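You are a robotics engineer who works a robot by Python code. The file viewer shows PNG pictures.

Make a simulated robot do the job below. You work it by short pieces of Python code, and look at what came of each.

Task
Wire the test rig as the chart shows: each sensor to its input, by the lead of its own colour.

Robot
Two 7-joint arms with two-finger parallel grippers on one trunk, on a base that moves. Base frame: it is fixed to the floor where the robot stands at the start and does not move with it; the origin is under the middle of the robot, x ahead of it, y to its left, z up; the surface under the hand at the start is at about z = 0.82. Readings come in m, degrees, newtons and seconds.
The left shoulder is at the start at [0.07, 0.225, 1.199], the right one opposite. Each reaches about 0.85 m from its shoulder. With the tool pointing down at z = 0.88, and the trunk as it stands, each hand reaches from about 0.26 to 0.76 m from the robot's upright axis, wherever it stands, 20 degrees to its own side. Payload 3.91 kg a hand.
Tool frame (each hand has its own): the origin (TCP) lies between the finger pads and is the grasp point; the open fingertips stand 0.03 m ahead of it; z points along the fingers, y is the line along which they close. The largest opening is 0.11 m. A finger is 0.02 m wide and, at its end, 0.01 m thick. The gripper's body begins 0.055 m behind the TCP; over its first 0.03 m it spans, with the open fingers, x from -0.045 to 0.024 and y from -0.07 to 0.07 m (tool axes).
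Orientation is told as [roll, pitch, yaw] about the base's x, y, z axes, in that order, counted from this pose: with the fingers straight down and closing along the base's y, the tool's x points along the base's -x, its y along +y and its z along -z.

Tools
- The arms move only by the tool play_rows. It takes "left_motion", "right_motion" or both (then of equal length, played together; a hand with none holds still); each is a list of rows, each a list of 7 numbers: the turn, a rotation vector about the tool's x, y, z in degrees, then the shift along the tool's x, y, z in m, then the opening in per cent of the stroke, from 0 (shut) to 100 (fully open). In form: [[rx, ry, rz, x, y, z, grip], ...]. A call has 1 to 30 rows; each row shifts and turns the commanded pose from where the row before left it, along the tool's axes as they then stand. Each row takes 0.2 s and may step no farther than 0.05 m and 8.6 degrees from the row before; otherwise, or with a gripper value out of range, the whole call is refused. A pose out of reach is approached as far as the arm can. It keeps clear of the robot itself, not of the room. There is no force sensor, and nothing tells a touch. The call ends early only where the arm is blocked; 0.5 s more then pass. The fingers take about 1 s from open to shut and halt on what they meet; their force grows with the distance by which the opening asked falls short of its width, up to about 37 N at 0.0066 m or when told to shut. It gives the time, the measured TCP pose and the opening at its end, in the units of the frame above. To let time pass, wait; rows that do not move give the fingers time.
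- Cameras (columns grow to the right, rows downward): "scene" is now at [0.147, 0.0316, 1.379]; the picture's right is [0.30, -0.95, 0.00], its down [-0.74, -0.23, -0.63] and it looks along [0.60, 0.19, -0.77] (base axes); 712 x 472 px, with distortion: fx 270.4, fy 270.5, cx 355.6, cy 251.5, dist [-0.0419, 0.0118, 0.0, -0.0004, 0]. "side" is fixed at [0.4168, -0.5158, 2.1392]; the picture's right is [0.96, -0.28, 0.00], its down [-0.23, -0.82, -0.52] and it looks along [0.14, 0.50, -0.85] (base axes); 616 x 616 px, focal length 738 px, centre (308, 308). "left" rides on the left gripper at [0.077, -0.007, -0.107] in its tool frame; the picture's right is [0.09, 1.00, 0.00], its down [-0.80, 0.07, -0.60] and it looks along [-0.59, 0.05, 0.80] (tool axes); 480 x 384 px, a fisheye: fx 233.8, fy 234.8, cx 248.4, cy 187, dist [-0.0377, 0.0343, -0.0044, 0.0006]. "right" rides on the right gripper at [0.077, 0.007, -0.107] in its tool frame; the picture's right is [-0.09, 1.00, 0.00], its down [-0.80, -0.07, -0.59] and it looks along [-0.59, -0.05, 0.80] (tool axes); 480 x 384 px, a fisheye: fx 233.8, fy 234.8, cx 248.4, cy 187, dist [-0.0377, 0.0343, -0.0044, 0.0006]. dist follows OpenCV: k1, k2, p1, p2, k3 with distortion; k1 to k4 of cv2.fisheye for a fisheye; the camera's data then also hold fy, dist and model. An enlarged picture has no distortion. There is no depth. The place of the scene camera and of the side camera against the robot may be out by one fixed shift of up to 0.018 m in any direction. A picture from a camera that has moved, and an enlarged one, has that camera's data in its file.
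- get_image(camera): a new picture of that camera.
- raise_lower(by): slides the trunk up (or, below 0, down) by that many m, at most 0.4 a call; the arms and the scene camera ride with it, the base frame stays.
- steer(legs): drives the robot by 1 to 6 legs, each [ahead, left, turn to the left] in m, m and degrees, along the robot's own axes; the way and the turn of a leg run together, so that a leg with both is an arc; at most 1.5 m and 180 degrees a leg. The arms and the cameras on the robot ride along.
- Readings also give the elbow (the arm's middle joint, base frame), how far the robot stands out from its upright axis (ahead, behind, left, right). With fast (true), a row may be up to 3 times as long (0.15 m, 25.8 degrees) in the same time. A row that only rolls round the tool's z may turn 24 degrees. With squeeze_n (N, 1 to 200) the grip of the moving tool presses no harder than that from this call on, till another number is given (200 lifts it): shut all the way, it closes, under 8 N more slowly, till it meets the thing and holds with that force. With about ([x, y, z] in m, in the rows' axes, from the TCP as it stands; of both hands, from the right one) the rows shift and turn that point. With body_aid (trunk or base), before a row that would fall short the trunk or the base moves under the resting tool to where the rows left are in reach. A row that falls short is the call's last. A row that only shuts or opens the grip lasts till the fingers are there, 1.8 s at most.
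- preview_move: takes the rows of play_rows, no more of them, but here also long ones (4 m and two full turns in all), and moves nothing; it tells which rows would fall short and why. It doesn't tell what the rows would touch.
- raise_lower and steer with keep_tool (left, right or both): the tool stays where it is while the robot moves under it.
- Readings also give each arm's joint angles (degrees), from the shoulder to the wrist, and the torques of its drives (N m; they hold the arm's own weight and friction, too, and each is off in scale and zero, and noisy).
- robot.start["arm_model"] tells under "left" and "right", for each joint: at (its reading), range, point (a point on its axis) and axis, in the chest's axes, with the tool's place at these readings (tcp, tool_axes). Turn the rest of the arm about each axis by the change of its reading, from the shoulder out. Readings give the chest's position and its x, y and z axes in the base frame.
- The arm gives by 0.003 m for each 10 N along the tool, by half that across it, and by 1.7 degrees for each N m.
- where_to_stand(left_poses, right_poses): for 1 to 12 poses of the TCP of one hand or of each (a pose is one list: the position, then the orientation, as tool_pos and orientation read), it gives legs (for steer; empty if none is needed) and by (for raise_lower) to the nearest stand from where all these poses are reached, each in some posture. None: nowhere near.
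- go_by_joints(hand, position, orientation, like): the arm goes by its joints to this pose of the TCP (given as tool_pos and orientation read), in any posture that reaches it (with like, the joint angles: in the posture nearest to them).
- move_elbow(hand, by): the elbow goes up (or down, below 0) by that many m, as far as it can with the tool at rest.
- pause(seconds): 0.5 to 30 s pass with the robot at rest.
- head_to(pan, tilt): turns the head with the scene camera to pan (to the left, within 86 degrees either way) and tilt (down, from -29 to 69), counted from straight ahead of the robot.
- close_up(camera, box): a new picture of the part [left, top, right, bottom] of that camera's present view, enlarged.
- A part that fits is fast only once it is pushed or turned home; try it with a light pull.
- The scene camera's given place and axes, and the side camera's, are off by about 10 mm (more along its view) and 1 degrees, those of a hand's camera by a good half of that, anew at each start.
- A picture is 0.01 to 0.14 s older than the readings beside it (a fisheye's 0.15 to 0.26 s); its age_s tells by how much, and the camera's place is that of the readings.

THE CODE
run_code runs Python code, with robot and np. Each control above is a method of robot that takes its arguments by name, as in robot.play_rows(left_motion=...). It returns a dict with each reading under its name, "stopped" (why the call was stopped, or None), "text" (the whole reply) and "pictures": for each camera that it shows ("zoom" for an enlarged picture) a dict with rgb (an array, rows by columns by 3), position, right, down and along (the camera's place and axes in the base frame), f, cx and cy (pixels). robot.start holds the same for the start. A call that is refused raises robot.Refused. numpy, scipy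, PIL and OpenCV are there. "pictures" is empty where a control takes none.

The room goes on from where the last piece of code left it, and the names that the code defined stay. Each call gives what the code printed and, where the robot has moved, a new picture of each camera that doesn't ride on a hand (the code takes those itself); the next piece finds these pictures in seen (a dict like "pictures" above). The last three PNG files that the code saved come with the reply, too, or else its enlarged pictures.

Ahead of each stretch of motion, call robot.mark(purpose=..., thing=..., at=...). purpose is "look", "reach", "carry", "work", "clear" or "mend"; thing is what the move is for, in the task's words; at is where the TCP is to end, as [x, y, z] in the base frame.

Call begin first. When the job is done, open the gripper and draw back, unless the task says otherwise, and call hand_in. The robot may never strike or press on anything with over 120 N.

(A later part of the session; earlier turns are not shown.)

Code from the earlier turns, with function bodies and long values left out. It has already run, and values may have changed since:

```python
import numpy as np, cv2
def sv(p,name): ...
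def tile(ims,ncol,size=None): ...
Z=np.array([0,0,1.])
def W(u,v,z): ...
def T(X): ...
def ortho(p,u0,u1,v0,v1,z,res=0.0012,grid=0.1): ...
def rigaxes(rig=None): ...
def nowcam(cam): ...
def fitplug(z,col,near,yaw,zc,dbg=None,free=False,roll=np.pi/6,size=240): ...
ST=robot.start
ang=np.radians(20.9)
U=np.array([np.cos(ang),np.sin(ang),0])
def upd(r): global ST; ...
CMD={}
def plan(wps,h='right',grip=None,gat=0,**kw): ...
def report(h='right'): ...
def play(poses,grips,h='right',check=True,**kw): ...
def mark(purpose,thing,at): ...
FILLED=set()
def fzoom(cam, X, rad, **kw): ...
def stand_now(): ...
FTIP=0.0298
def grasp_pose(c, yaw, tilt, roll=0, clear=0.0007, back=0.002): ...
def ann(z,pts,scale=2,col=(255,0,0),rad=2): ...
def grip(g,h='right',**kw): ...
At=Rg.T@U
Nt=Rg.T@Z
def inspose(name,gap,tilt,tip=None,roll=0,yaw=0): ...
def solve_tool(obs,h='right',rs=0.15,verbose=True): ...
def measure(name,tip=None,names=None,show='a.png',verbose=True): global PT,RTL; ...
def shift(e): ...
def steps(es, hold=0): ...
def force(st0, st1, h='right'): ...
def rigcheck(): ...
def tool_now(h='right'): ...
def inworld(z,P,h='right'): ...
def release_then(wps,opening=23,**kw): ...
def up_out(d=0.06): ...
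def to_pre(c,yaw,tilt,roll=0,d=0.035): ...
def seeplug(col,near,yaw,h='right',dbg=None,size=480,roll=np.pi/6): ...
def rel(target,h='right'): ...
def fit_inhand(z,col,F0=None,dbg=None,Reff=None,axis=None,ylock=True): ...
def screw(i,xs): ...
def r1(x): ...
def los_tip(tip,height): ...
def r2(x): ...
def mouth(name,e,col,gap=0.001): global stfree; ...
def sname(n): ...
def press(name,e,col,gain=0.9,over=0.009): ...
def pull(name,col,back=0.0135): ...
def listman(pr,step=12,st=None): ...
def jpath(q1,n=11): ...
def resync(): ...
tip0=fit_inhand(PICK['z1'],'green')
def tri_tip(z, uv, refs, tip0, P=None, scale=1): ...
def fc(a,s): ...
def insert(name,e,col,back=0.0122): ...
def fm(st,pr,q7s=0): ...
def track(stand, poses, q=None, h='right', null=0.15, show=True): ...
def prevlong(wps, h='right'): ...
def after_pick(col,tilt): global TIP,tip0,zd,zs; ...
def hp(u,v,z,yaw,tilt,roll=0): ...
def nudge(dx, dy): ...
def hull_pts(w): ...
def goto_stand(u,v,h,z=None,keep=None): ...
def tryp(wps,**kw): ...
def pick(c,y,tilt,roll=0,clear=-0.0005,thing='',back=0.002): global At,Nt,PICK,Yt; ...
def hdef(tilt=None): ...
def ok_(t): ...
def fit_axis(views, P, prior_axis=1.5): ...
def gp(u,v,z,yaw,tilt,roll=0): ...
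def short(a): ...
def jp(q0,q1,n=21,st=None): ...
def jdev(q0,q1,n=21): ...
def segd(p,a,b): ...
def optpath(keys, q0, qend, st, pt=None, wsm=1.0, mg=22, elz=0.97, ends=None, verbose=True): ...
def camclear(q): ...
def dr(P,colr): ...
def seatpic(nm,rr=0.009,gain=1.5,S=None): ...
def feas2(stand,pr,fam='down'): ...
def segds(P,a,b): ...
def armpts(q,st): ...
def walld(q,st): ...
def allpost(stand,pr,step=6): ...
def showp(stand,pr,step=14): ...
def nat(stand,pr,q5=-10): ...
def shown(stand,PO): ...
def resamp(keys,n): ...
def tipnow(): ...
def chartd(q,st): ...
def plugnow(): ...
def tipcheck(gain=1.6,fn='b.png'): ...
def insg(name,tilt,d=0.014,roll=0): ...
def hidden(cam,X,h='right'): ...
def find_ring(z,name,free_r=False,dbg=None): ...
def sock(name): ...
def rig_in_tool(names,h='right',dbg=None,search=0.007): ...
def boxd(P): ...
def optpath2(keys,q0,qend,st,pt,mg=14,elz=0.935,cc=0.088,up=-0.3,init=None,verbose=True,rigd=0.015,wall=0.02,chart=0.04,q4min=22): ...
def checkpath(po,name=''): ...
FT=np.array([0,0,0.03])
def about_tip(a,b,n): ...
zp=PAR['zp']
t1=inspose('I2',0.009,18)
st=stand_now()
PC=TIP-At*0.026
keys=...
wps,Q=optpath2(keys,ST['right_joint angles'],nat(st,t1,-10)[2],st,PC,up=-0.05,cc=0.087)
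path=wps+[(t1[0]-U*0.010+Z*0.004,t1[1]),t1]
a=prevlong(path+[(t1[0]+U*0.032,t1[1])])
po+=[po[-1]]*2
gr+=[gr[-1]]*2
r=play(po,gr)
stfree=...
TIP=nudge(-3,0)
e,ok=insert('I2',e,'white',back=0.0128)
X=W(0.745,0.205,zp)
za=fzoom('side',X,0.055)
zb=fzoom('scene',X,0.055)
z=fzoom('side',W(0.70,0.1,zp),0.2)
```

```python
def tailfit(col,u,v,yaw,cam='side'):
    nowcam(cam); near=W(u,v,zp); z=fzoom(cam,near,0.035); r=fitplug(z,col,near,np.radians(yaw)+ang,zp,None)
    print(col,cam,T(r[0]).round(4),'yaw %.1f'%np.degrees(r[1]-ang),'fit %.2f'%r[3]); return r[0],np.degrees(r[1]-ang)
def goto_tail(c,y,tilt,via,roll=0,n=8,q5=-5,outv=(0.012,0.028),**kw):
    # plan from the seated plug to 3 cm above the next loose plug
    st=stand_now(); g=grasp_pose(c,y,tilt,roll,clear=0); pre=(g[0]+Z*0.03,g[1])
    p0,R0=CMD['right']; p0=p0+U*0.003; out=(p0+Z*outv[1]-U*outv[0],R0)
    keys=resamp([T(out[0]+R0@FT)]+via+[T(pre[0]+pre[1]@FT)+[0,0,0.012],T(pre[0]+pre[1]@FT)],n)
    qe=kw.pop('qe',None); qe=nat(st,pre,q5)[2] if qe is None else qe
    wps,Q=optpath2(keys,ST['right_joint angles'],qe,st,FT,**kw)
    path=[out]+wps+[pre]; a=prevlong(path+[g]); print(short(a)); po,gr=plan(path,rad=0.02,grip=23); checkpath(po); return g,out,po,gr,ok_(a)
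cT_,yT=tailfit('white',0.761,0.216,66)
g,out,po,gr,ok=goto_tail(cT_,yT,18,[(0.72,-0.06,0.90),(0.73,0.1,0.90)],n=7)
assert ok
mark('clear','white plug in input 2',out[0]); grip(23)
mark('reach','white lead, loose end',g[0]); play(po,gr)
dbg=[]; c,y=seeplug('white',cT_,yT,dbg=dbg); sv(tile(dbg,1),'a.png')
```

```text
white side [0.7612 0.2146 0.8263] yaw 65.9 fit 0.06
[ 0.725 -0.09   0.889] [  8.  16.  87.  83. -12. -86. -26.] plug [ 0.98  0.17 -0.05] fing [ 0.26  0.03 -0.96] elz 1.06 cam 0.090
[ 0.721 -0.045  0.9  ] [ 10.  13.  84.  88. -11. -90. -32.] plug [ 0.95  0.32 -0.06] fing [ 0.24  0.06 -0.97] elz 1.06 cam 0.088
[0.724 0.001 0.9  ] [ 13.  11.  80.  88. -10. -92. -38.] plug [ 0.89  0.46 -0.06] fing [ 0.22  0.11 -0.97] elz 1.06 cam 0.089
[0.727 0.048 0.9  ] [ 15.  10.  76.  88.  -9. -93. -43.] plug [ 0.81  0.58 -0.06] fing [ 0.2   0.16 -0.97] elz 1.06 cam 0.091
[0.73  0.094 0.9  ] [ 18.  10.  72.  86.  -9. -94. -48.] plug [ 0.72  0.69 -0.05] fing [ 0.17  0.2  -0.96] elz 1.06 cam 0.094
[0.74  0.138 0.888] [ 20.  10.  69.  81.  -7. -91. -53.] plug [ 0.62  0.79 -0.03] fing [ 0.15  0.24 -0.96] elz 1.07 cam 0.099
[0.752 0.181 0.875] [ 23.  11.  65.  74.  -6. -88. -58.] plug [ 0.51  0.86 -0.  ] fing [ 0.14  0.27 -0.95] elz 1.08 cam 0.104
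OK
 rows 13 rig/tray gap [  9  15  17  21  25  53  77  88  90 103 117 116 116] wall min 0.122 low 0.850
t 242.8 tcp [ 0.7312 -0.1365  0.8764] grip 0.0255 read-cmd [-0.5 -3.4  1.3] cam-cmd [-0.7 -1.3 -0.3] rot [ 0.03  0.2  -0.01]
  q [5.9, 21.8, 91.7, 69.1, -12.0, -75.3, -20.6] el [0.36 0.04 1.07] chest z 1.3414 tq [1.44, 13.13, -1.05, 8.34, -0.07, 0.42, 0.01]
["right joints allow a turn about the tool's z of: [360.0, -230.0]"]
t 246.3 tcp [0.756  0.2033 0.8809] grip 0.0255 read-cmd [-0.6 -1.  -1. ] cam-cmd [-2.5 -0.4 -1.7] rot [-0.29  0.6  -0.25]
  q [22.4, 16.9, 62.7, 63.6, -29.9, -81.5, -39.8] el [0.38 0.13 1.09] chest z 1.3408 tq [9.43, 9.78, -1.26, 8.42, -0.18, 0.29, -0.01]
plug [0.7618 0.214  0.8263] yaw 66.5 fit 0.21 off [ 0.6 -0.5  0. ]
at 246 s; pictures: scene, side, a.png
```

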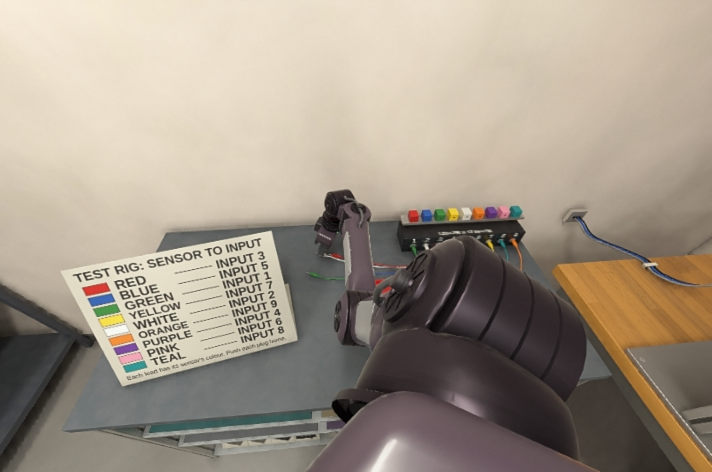

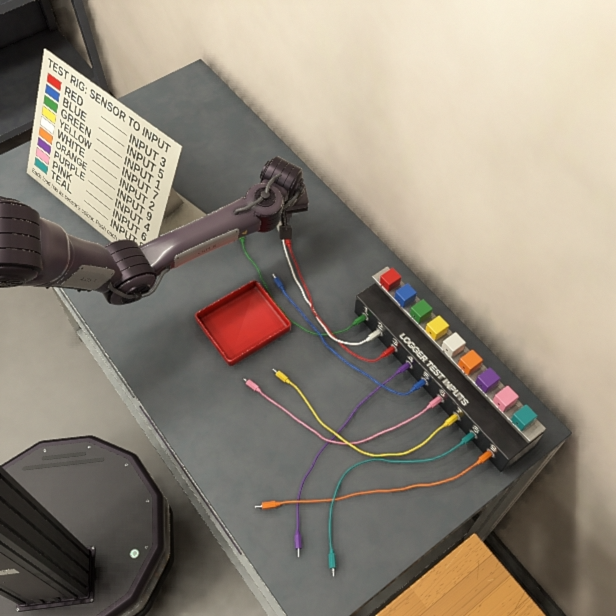

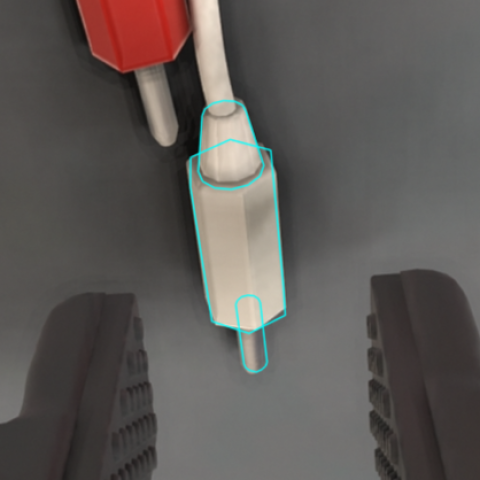

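```python
pick(c,y,18,0,clear=-0.0003,thing='white lead, loose end',back=0.001); after_pick('white',18); print(PICK['w'],TIP,(TIP-[0,0,FTIP])@Nt)
```

```text
["right joints allow a turn about the tool's z of: [360.0, -230.0]"]
t 247.4 tcp [0.7577 0.2044 0.8516] grip 0.0255 read-cmd [-1.7 -1.  -1.4] cam-cmd [-1.4 -0.6 -0.2] rot [-0.17  0.38  0.09]
  q [21.3, 18.6, 61.2, 57.6, -28.9, -75.4, -41.3] el [0.38 0.12 1.08] chest z 1.3408 tq [9.48, 10.7, -0.72, 7.95, -0.36, 0.27, -0.08]
t 248.1 tcp [0.7575 0.204  0.8517] grip 0.0107 read-cmd [-1.8 -1.4 -1.3] cam-cmd [-1.6 -1.  -0.1] rot [-0.22  0.44  0.11]
  q [21.3, 18.6, 61.2, 57.6, -28.9, -75.5, -41.3] el [0.38 0.12 1.08] chest z 1.3408 tq [9.18, 10.39, -1.15, 8.63, -0.25, 0.17, -0.01]
in hand: ahead 28.41 side -0.09 height 1.60 roll -4 rms 0.008
ahead 0.027446296918141724
0.0107 [-0.0268 -0.0001  0.0361] 0.002322382857022683
at 248 s; pictures: scene, side, a.png, b.png
```

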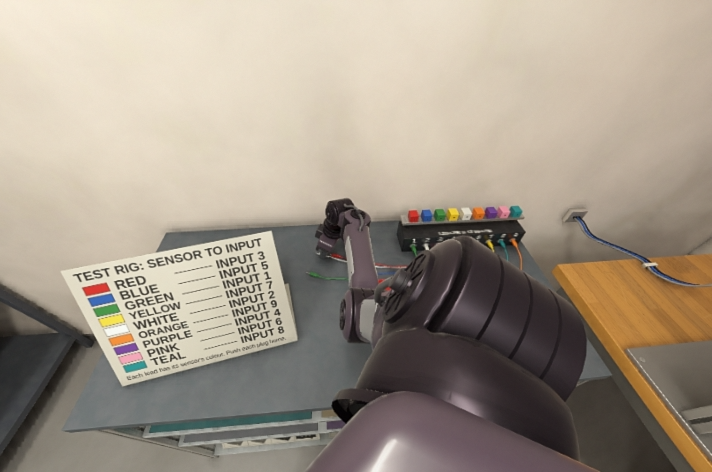

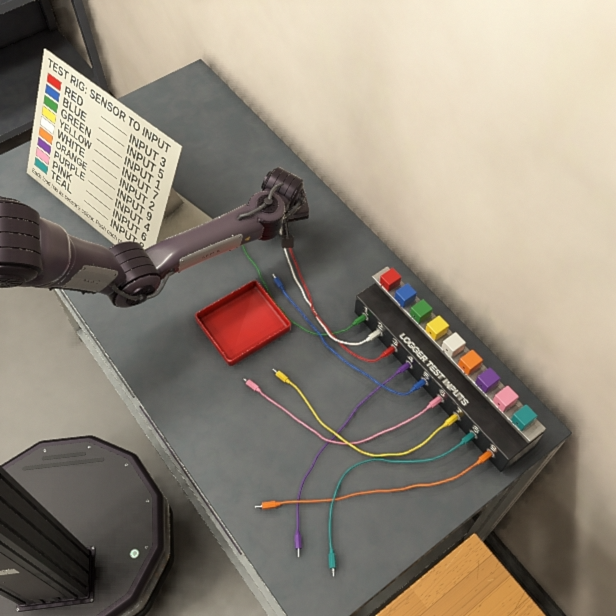

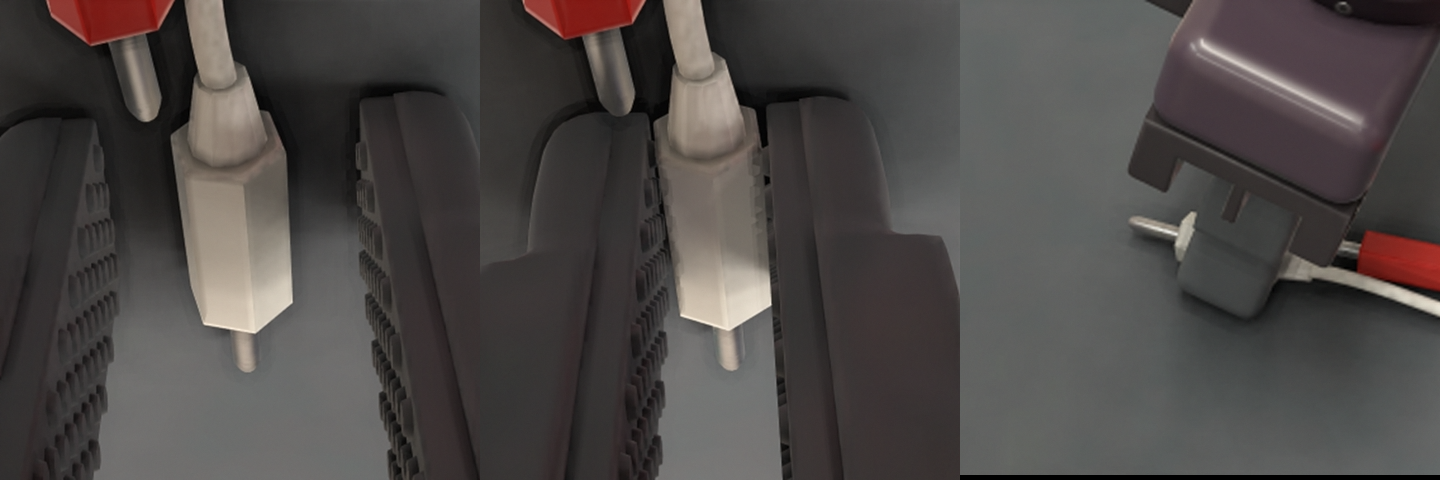

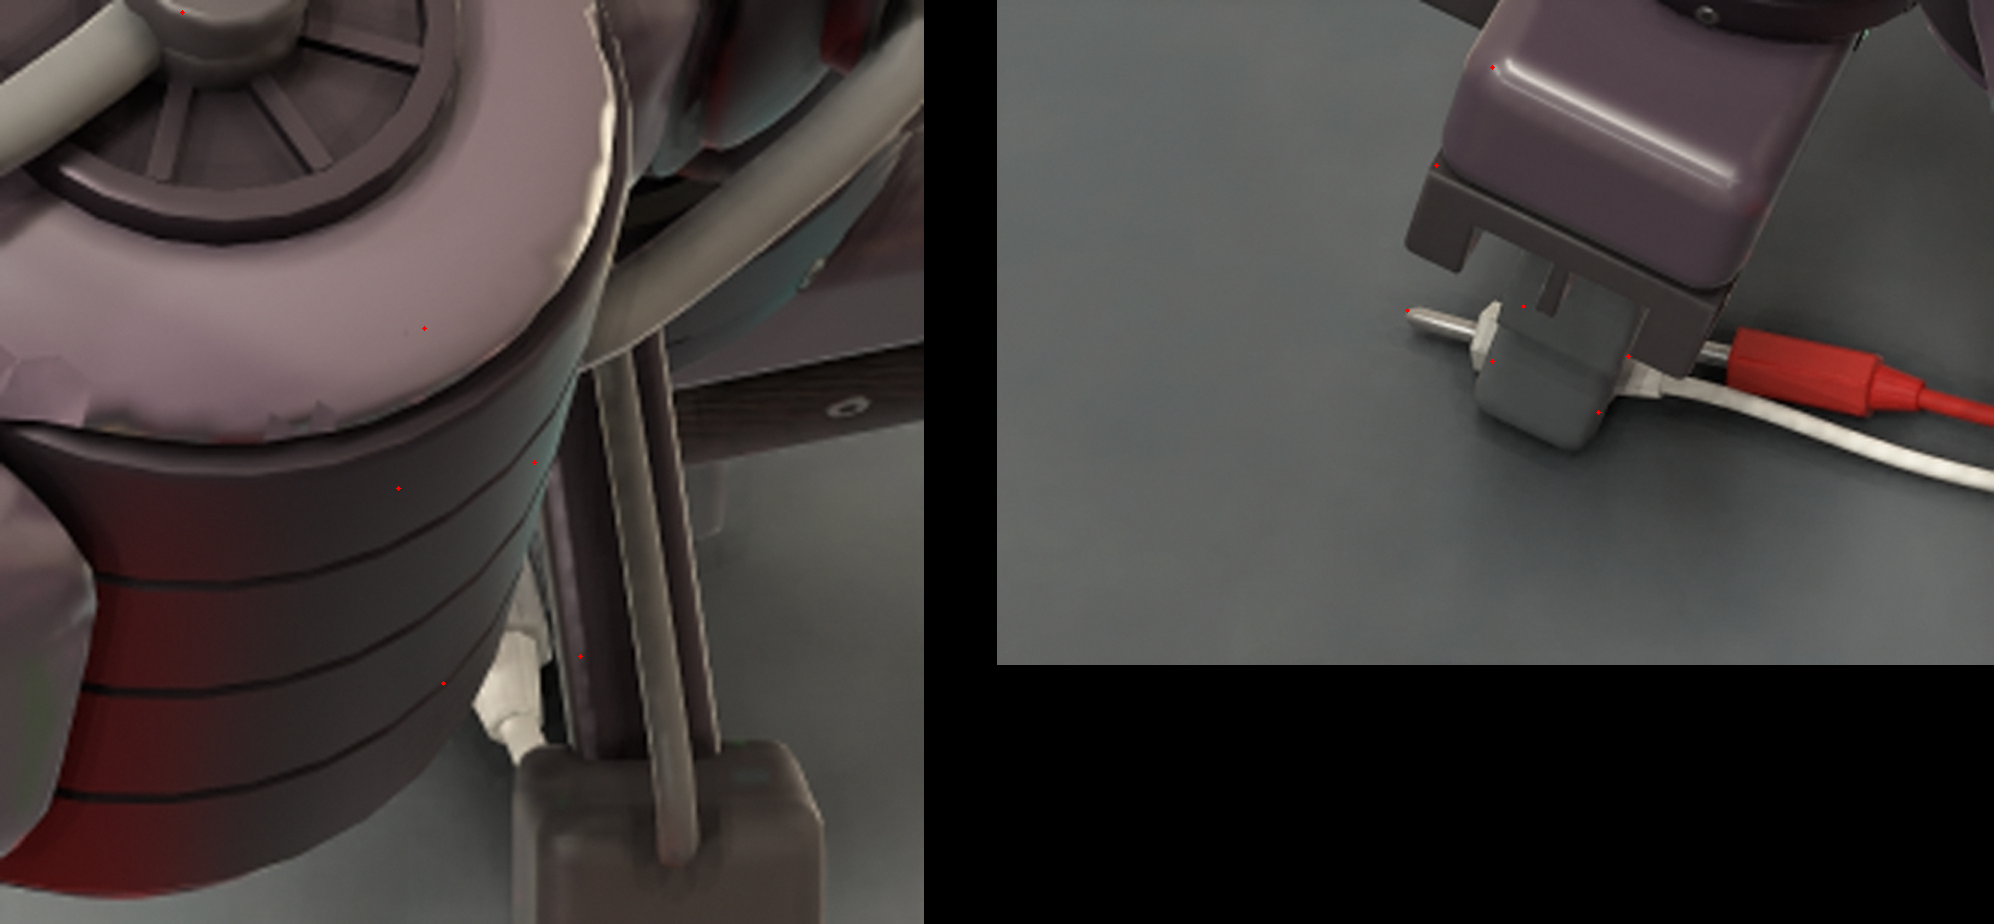

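```python
TIP=los_tip(tip0,0.0021)
def plan_carry(name,tilt,via,roll=0,n=10,q5=-10,**kw):
    global t1
    st=stand_now(); t1=inspose(name,0.009,tilt,roll=roll); PC=TIP-At*0.026; p0,R0=CMD['right']; first=(p0+Z*0.016,R0); e_=T(t1[0]+t1[1]@PC)
    keys=resamp([T(first[0]+R0@PC)]+via+[e_+[-0.022,0,0.01],e_],n)
    qe=kw.pop('qe',None); qe=nat(st,t1,q5)[2] if qe is None else qe
    wps,Q=optpath2(keys,ST['right_joint angles'],qe,st,PC,up=-0.05,**kw)
    path=[first]+wps+[(t1[0]-U*0.012+Z*0.004,t1[1]),t1]
    a=prevlong(path+[(t1[0]+U*0.032,t1[1])]); print(short(a)); po,gr=plan(path,v=0.038,rad=0.02); po+=[po[-1]]*2; gr+=[gr[-1]]*2; checkpath(po)
    return po,gr,ok_(a)
def do_carry(name,col,po,gr,gain=1.4):
    global stfree,e
    mark('carry','%s lead to %s'%(col,sname(name)),t1[0])
    if len(po)>30:
        k=len(po)//2; r=play(po[:k],gr[:k]); assert not r['stopped']; po,gr=po[k:],gr[k:]
    r=play(po,gr); print('camclear',camclear(np.radians(ST['right_joint angles'])))
    if not r['stopped']: stfree=ST; e=measure(name); tipcheck(gain)
print(sname('S5'))
po,gr,ok=plan_carry('S5',18,[(0.745,0.16,0.90),(0.705,0.02,1.0),(0.665,-0.13,1.04),(0.69,-0.25,0.985)],cc=0.086)
```

```text
the white sensor
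[0.751 0.176 0.883] [ 19.  13.  65.  75. -29. -87. -43.] plug [ 0.43  0.9  -0.04] fing [ 0.16  0.22 -0.96] elz 1.07 cam 0.097
[0.737 0.132 0.92 ] [ 18.  10.  69.  87. -27. -92. -44.] plug [ 0.5   0.86 -0.05] fing [ 0.22  0.18 -0.96] elz 1.06 cam 0.092
[0.724 0.085 0.953] [ 16.   8.  73.  97. -25. -96. -45.] plug [ 0.59  0.81 -0.05] fing [ 0.27  0.12 -0.95] elz 1.06 cam 0.090
[0.71  0.039 0.987] [ 15.   7.  77. 105. -23. -99. -46.] plug [ 0.67  0.74 -0.05] fing [ 0.33  0.06 -0.94] elz 1.06 cam 0.088
[ 0.696 -0.013  1.009] [  13.    7.   81.  110.  -21. -100.  -47.] plug [ 0.75  0.67 -0.05] fing [ 0.36 -0.01 -0.93] elz 1.05 cam 0.087
[ 0.682 -0.068  1.023] [  10.    9.   86.  112.  -19. -101.  -48.] plug [ 0.82  0.57 -0.05] fing [ 0.37 -0.08 -0.92] elz 1.05 cam 0.087
[ 0.667 -0.123  1.038] [   7.   12.   91.  113.  -17. -101.  -47.] plug [ 0.89  0.46 -0.05] fing [ 0.37 -0.14 -0.92] elz 1.05 cam 0.086
[ 0.674 -0.175  1.019] [  5.  17.  96. 103. -15. -99. -45.] plug [ 0.94  0.34 -0.05] fing [ 0.33 -0.15 -0.93] elz 1.06 cam 0.087
[ 0.685 -0.228  0.995] [  2.  24. 100.  91. -12. -96. -42.] plug [ 0.98  0.2  -0.05] fing [ 0.29 -0.13 -0.95] elz 1.07 cam 0.087
[ 0.715 -0.26   0.964] [  1.  32. 104.  74. -10. -90. -39.] plug [ 1.    0.09 -0.04] fing [ 0.28 -0.07 -0.96] elz 1.10 cam 0.091
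OK
 rows 22 rig/tray gap [105 108 107 100 105 115 117 106 104 109 123 137 134 123 109  88  62  40  27  19  19  19] wall min 0.120 low 0.833
at 248 s; pictures: scene, side
```

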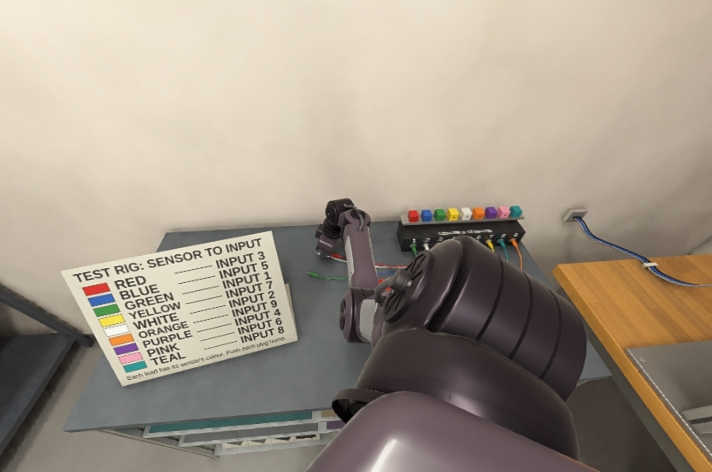

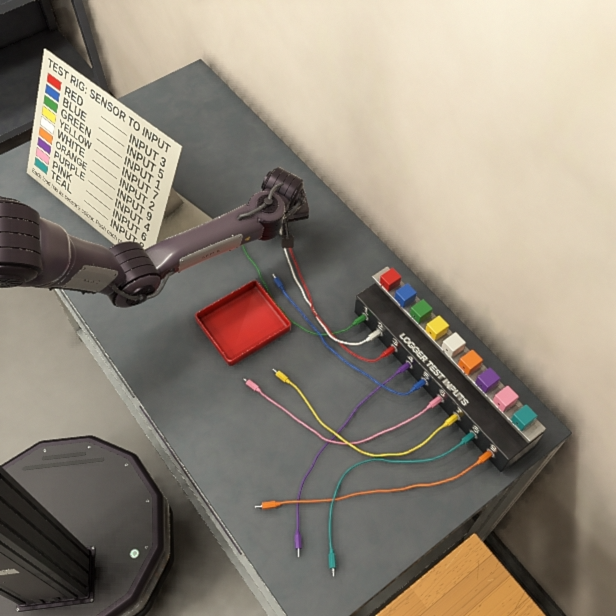

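```python
po,gr,ok=plan_carry('S5',18,[(0.745,0.16,0.895),(0.71,0.02,0.985),(0.675,-0.13,1.02),(0.695,-0.25,0.98)],cc=0.09,mg=24)
assert ok
do_carry('S5','white',po,gr,1.2)
```

```text
[0.751 0.176 0.88 ] [ 18.  13.  64.  76. -29. -85. -41.] plug [ 0.43  0.9  -0.03] fing [ 0.19  0.22 -0.96] elz 1.07 cam 0.098
[0.738 0.132 0.913] [ 15.   9.  68.  88. -29. -89. -41.] plug [ 0.52  0.85 -0.03] fing [ 0.26  0.17 -0.95] elz 1.06 cam 0.094
[0.726 0.085 0.943] [ 13.   6.  72.  98. -27. -90. -41.] plug [ 0.61  0.79 -0.02] fing [ 0.33  0.11 -0.94] elz 1.05 cam 0.092
[0.715 0.039 0.973] [ 11.   5.  76. 106. -26. -91. -40.] plug [0.7  0.71 0.  ] fing [ 0.4   0.04 -0.92] elz 1.05 cam 0.091
[ 0.703 -0.012  0.992] [  9.   4.  80. 111. -24. -91. -40.] plug [0.78 0.62 0.02] fing [ 0.44 -0.03 -0.9 ] elz 1.05 cam 0.091
[ 0.69  -0.065  1.005] [  7.   5.  85. 113. -22. -91. -40.] plug [0.85 0.52 0.02] fing [ 0.45 -0.11 -0.89] elz 1.05 cam 0.091
[ 0.678 -0.119  1.017] [  5.   7.  90. 113. -19. -92. -39.] plug [0.91 0.41 0.03] fing [ 0.44 -0.18 -0.88] elz 1.05 cam 0.090
[ 0.682 -0.172  1.006] [  3.  13.  94. 105. -17. -91. -38.] plug [0.96 0.29 0.01] fing [ 0.4 -0.2 -0.9] elz 1.05 cam 0.090
[ 0.691 -0.225  0.988] [  1.  21.  99.  92. -14. -91. -38.] plug [ 0.99  0.17 -0.01] fing [ 0.34 -0.18 -0.92] elz 1.07 cam 0.090
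[ 0.716 -0.26   0.962] [  0.  31. 103.  75. -11. -88. -36.] plug [ 1.    0.07 -0.02] fing [ 0.3  -0.1  -0.95] elz 1.09 cam 0.092
OK
 rows 21 rig/tray gap [105 107 105  97 102 111 107  95  92 101 115 120 113 103  86  61  40  28  19  19  19] wall min 0.120 low 0.834
["right joints allow a turn about the tool's z of: [310.0, -240.0]"]
t 252.6 tcp [ 0.7481 -0.2725  0.9627] grip 0.0107 read-cmd [-2.3 -2.2  4.1] cam-cmd [-2.1 -1.5  2.7] rot [-0.19  0.31 -0.14]
  q [-1.5, 42.8, 107.1, 52.5, -13.8, -81.0, -30.0] el [ 0.41 -0.04  1.14] chest z 1.3406 tq [-1.58, 18.36, -0.78, 8.59, -0.13, 0.35, -0.03]
camclear 0.09659024043453766
seen ['R1', 'R2', 'R3', 'R4', 'R6', 'R7', 'R8', 'R9', 'S1', 'S2', 'S3', 'S4', 'S5', 'S6', 'S7', 'S8', 'S9'] res mrad [0.29 0.08 0.16 0.15 0.32 0.1  0.21 0.1  0.14 0.22 0.26 0.15 0.04 0.45 0.1  0.11 0.09] dp [-0.4  0.8  0.3] dr [ 0.08 -0.03  0.07]
S5 tip-socket (in,left,up) mm [-11.75  -1.12   3.49] axis yaw -0.06 pitch -0.27 seen-cmd [-2.63 -1.04  3.66]
at 254 s; pictures: scene, side, a.png, b.png
```

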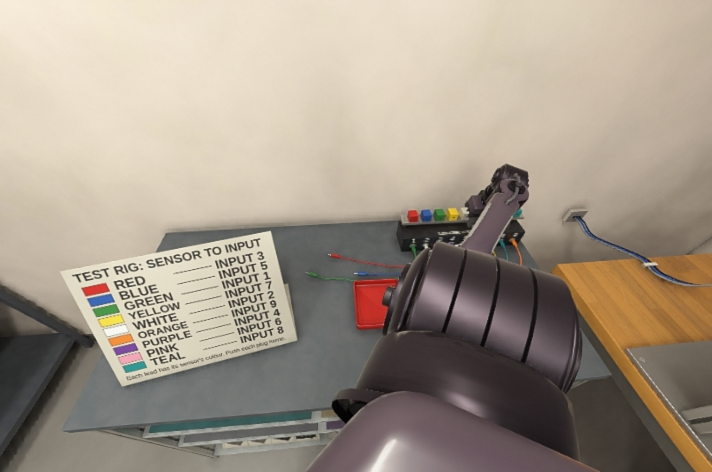

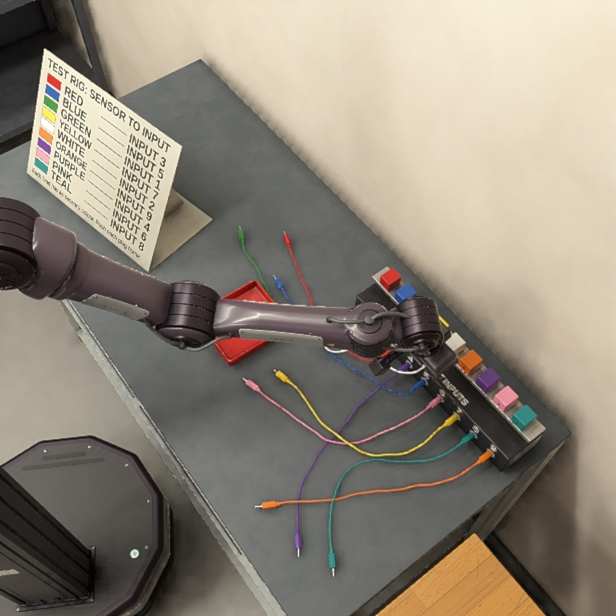

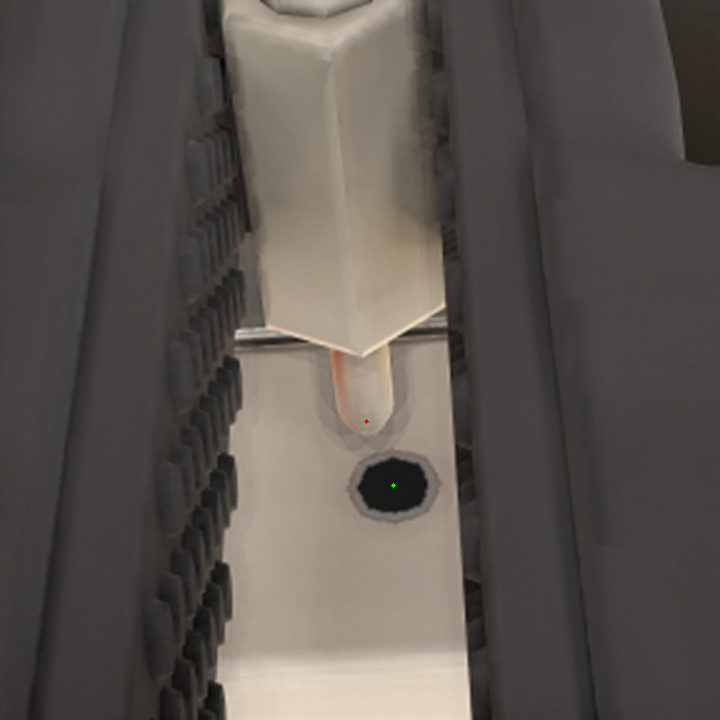

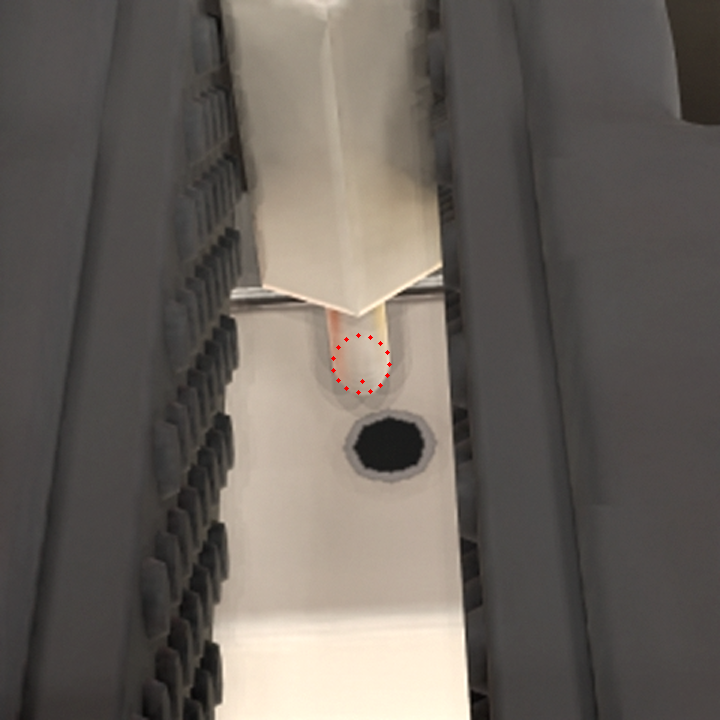

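```python
TIP=nudge(-2,2); FILLED.add('S5'); e=measure('S5',show=None,verbose=False)
e,ok=insert('S5',e,'white',back=0.0125)
if not ok: FILLED.discard('S5')
```

```text
S5 tip-socket (in,left,up) mm [-11.71  -1.25   3.58] axis yaw -0.07 pitch -0.27 seen-cmd [-2.65 -1.02  3.65]
["right joints allow a turn about the tool's z of: [300.0, -250.0]"]
t 254.9 tcp [ 0.7617 -0.2716  0.9575] grip 0.0107 read-cmd [ 0.6 -2.5  2.5] cam-cmd [-1.5 -1.6  2. ] rot [-0.16  0.28 -0.16]
  q [-2.0, 45.0, 106.2, 48.1, -12.8, -78.6, -29.8] el [ 0.42 -0.05  1.14] chest z 1.3406 tq [-1.89, 17.51, -0.78, 8.41, -0.17, 0.29, -0.08]
seen ['R1', 'R2', 'R3', 'R4', 'R5', 'R6', 'R7', 'R8', 'R9', 'S1', 'S2', 'S3', 'S4', 'S6', 'S7', 'S8', 'S9'] res mrad [0.23 0.03 0.19 0.16 0.46 0.22 0.1  0.11 0.15 0.07 0.14 0.27 0.05 0.49 0.18 0.14 0.03] dp [-1.1  0.8  0.7] dr [0.03 0.02 0.09]
S5 tip-socket (in,left,up) mm [ 0.14 -0.25 -0.64] axis yaw -0.06 pitch -0.22 seen-cmd [-1.54 -1.27  2.97]
["right joints allow a turn about the tool's z of: [290.0, -250.0]"]
t 256.1 tcp [ 0.764  -0.2726  0.9579] grip 0.0107 read-cmd [-3.  -3.7  2.3] cam-cmd [-3.1 -1.4  2.6] rot [-0.24  0.27 -0.15]
  q [-2.3, 46.2, 105.8, 46.0, -12.4, -77.8, -29.7] el [ 0.42 -0.05  1.15] chest z 1.3403 tq [-0.58, 18.06, -0.39, 7.84, -0.29, 0.7, -0.01]
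S5 tip-socket (in,left,up) mm [ 4.04 -0.15 -0.63] axis yaw -0.11 pitch -0.33 seen-cmd [-3.44 -1.38  2.48]
force [ 3.1  0.3 -1.7]
["right joints allow a turn about the tool's z of: [270.0, -190.0]"]
t 257.3 tcp [ 0.7754 -0.2725  0.9586] grip 0.0107 read-cmd [-8.6 -3.7  3. ] cam-cmd [-9.2  0.   2.5] rot [ 0.03  1.02 -0.12]
  q [-3.2, 50.4, 104.8, 38.7, -10.8, -75.5, -29.7] el [ 0.43 -0.06  1.16] chest z 1.3418 tq [1.74, 23.38, -1.05, 10.17, -0.94, 2.77, -0.03]
S5 tip-socket (in,left,up) mm [14.88 -0.15 -0.62] axis yaw -0.11 pitch -1.01 seen-cmd [-9.28 -1.45  2.93]
force [13.9  0.4 -0. ]
["right joints allow a turn about the tool's z of: [290.0, -200.0]"]
t 258.4 tcp [ 0.7748 -0.2716  0.9575] grip 0.0107 read-cmd [ 3.3 -2.7  1.9] cam-cmd [ 1.3 -1.4  2.2] rot [-0.36 -0.26 -0.04]
  q [-2.3, 47.4, 105.6, 44.2, -12.1, -76.4, -29.7] el [ 0.43 -0.05  1.15] chest z 1.3414 tq [-2.07, 14.11, -0.18, 7.76, 0.13, -1.23, -0.02]
S5 tip-socket (in,left,up) mm [14.76 -0.11 -0.49] axis yaw -0.07 pitch 0.25 seen-cmd [ 2.51 -1.26  2.25]
force [-7.7  1.8  0.9]
HOLDS
at 258 s; pictures: scene, side, a.png
```

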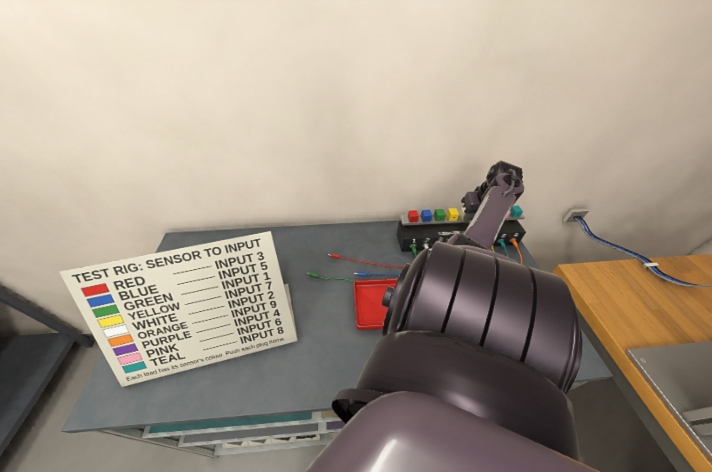

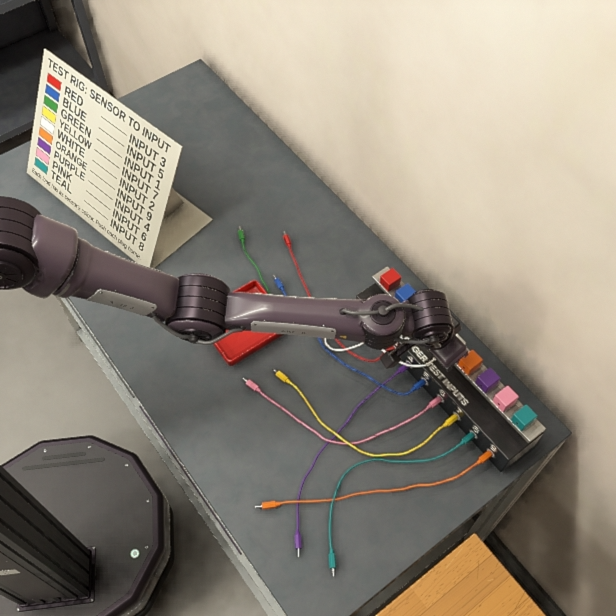

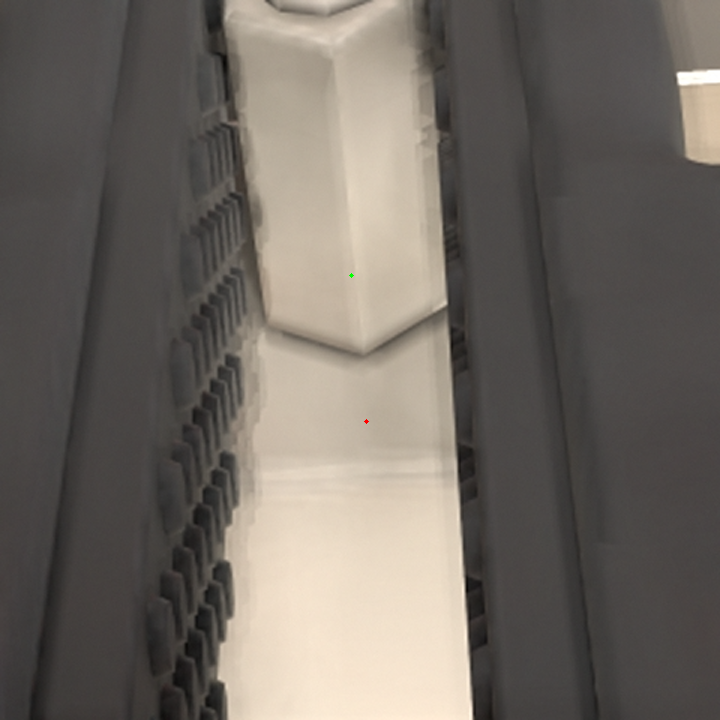

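```python
cT_,yT=tailfit('red',0.754,0.174,70)
g,out,po,gr,ok=goto_tail(cT_,yT,18,[(0.755,-0.2,0.966),(0.745,-0.06,0.945),(0.743,0.08,0.895)],n=9,mg=22,cc=0.088)
assert ok
mark('clear','white plug in the white sensor',out[0]); grip(23)
mark('reach','red lead, loose end',g[0]); r=play(po,gr); assert not r['stopped']
dbg=[]; c,y=seeplug('red',cT_,yT,dbg=dbg); sv(tile(dbg,1),'a.png')
```

```text
red side [0.7525 0.1724 0.8263] yaw 71.2 fit 0.22
[ 0.761 -0.224  0.962] [  4.  40.  99.  63. -13. -91. -34.] plug [ 0.99  0.16 -0.07] fing [ 0.24  0.02 -0.97] elz 1.12 cam 0.088
[ 0.753 -0.178  0.963] [  7.  32.  95.  74. -13. -94. -39.] plug [ 0.96  0.28 -0.06] fing [ 0.25  0.02 -0.97] elz 1.10 cam 0.088
[ 0.75  -0.132  0.956] [ 10.  26.  90.  81. -13. -93. -43.] plug [ 0.92  0.4  -0.05] fing [ 0.28  0.02 -0.96] elz 1.08 cam 0.091
[ 0.747 -0.085  0.949] [ 12.  21.  87.  86. -12. -93. -48.] plug [ 0.86  0.5  -0.04] fing [ 0.29  0.05 -0.96] elz 1.07 cam 0.094
[ 0.745 -0.04   0.938] [ 14.  17.  83.  87. -11. -93. -52.] plug [ 0.79  0.61 -0.04] fing [ 0.27  0.09 -0.96] elz 1.07 cam 0.097
[0.744 0.004 0.922] [ 16.  15.  80.  86. -10. -93. -57.] plug [ 0.71  0.7  -0.04] fing [ 0.24  0.14 -0.96] elz 1.07 cam 0.100
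[0.743 0.049 0.906] [ 18.  13.  77.  84.  -8. -93. -61.] plug [ 0.62  0.78 -0.04] fing [ 0.2   0.19 -0.96] elz 1.07 cam 0.103
[0.744 0.093 0.891] [ 20.  12.  73.  80.  -7. -92. -66.] plug [ 0.52  0.86 -0.03] fing [ 0.16  0.23 -0.96] elz 1.07 cam 0.105
[0.749 0.137 0.876] [ 22.  12.  70.  75.  -6. -90. -70.] plug [ 0.41  0.91 -0.01] fing [ 0.13  0.27 -0.95] elz 1.08 cam 0.108
OK
 rows 15 rig/tray gap [ 2 13 20 25 25 23 22 27 49 59 78 93 95 96 93] wall min 0.128 low 0.850
t 259.4 tcp [ 0.7703 -0.2718  0.958 ] grip 0.0257 read-cmd [-1.2 -2.9  2.4] cam-cmd [-1.9 -1.4  0.8] rot [-0.29  0.14 -0.28]
  q [-2.4, 47.3, 105.4, 44.1, -12.0, -76.8, -29.6] el [ 0.43 -0.05  1.15] chest z 1.3407 tq [-1.9, 18.99, -0.67, 8.45, -0.05, 0.31, 0.02]
["right joints allow a turn about the tool's z of: [360.0, -220.0]"]
t 262.9 tcp [0.7476 0.1599 0.8805] grip 0.0257 read-cmd [-1.3 -1.9 -1.4] cam-cmd [-2.6 -1.2 -0.7] rot [-0.07  0.31 -0.2 ]
  q [21.6, 17.3, 70.7, 64.8, -36.1, -85.0, -46.3] el [0.38 0.12 1.08] chest z 1.3402 tq [8.35, 9.9, -1.37, 8.35, -0.24, 0.31, 0.0]
plug [0.754  0.1717 0.8263] yaw 71.6 fit 0.37 off [ 1.5 -0.7  0. ]
at 263 s; pictures: scene, side, a.png
```

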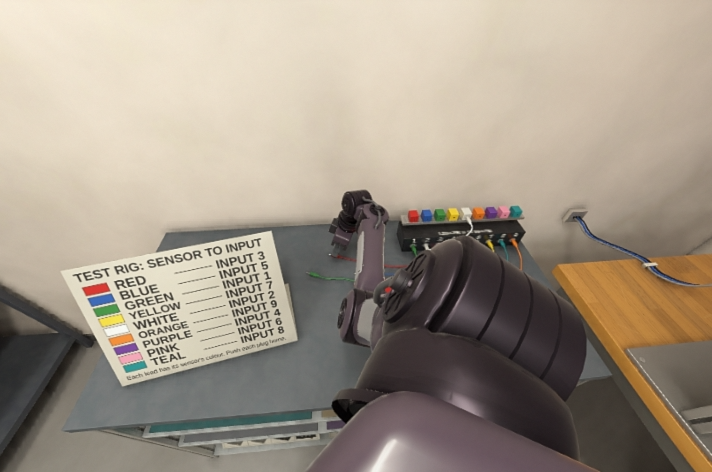

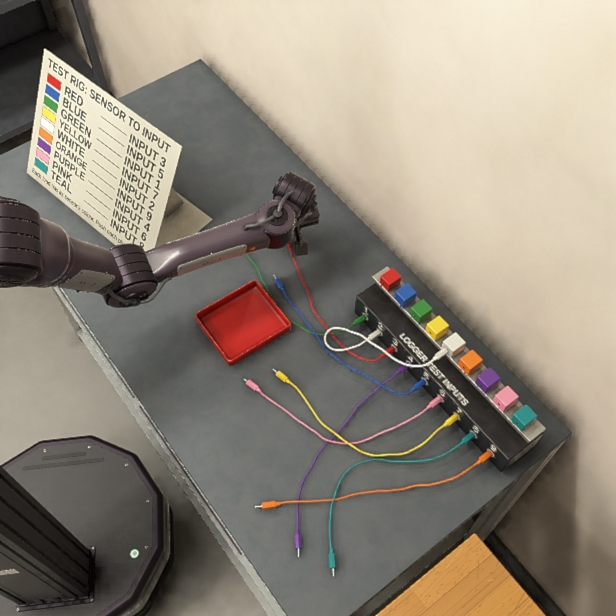

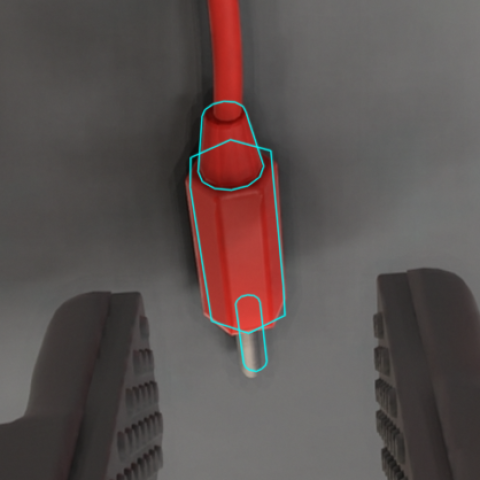

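```python
pick(c,y,18,0,clear=-0.0003,thing='red lead, loose end',back=0.002); after_pick('red',18); print(PICK['w'],TIP,(TIP-[0,0,FTIP])@Nt)
X=W(0.70,-0.13,0.86); za=fzoom('side',X,0.14); zb=fzoom('scene',X,0.14); sv(tile([ann(za,[],1.4),ann(zb,[],1.35)],2),'c.png')
```

```text
["right joints allow a turn about the tool's z of: [360.0, -220.0]"]
t 263.9 tcp [0.7496 0.16   0.8518] grip 0.0257 read-cmd [-2.8 -2.5 -0.9] cam-cmd [-2.3 -1.5 -0.4] rot [-0.23  0.32 -0.17]
  q [19.3, 20.0, 68.0, 58.4, -37.5, -78.4, -43.8] el [0.38 0.1  1.08] chest z 1.3397 tq [8.75, 11.69, -0.83, 7.96, -0.21, 0.33, 0.01]
t 264.8 tcp [0.7496 0.1599 0.8517] grip 0.0104 read-cmd [-2.8 -2.6 -1. ] cam-cmd [-2.3 -1.6 -0.6] rot [-0.28  0.37 -0.18]
  q [19.3, 20.0, 68.0, 58.4, -37.4, -78.4, -43.8] el [0.38 0.1  1.08] chest z 1.3406 tq [8.41, 11.12, -0.66, 8.48, -0.16, 0.28, 0.13]
in hand: ahead 30.69 side -0.20 height 0.37 roll 6 rms 0.100
ahead 0.027508199069128693
0.0104 [-0.027  -0.0001  0.0357] 0.002749572566353011
at 265 s; pictures: scene, side, a.png, b.png, c.png
```

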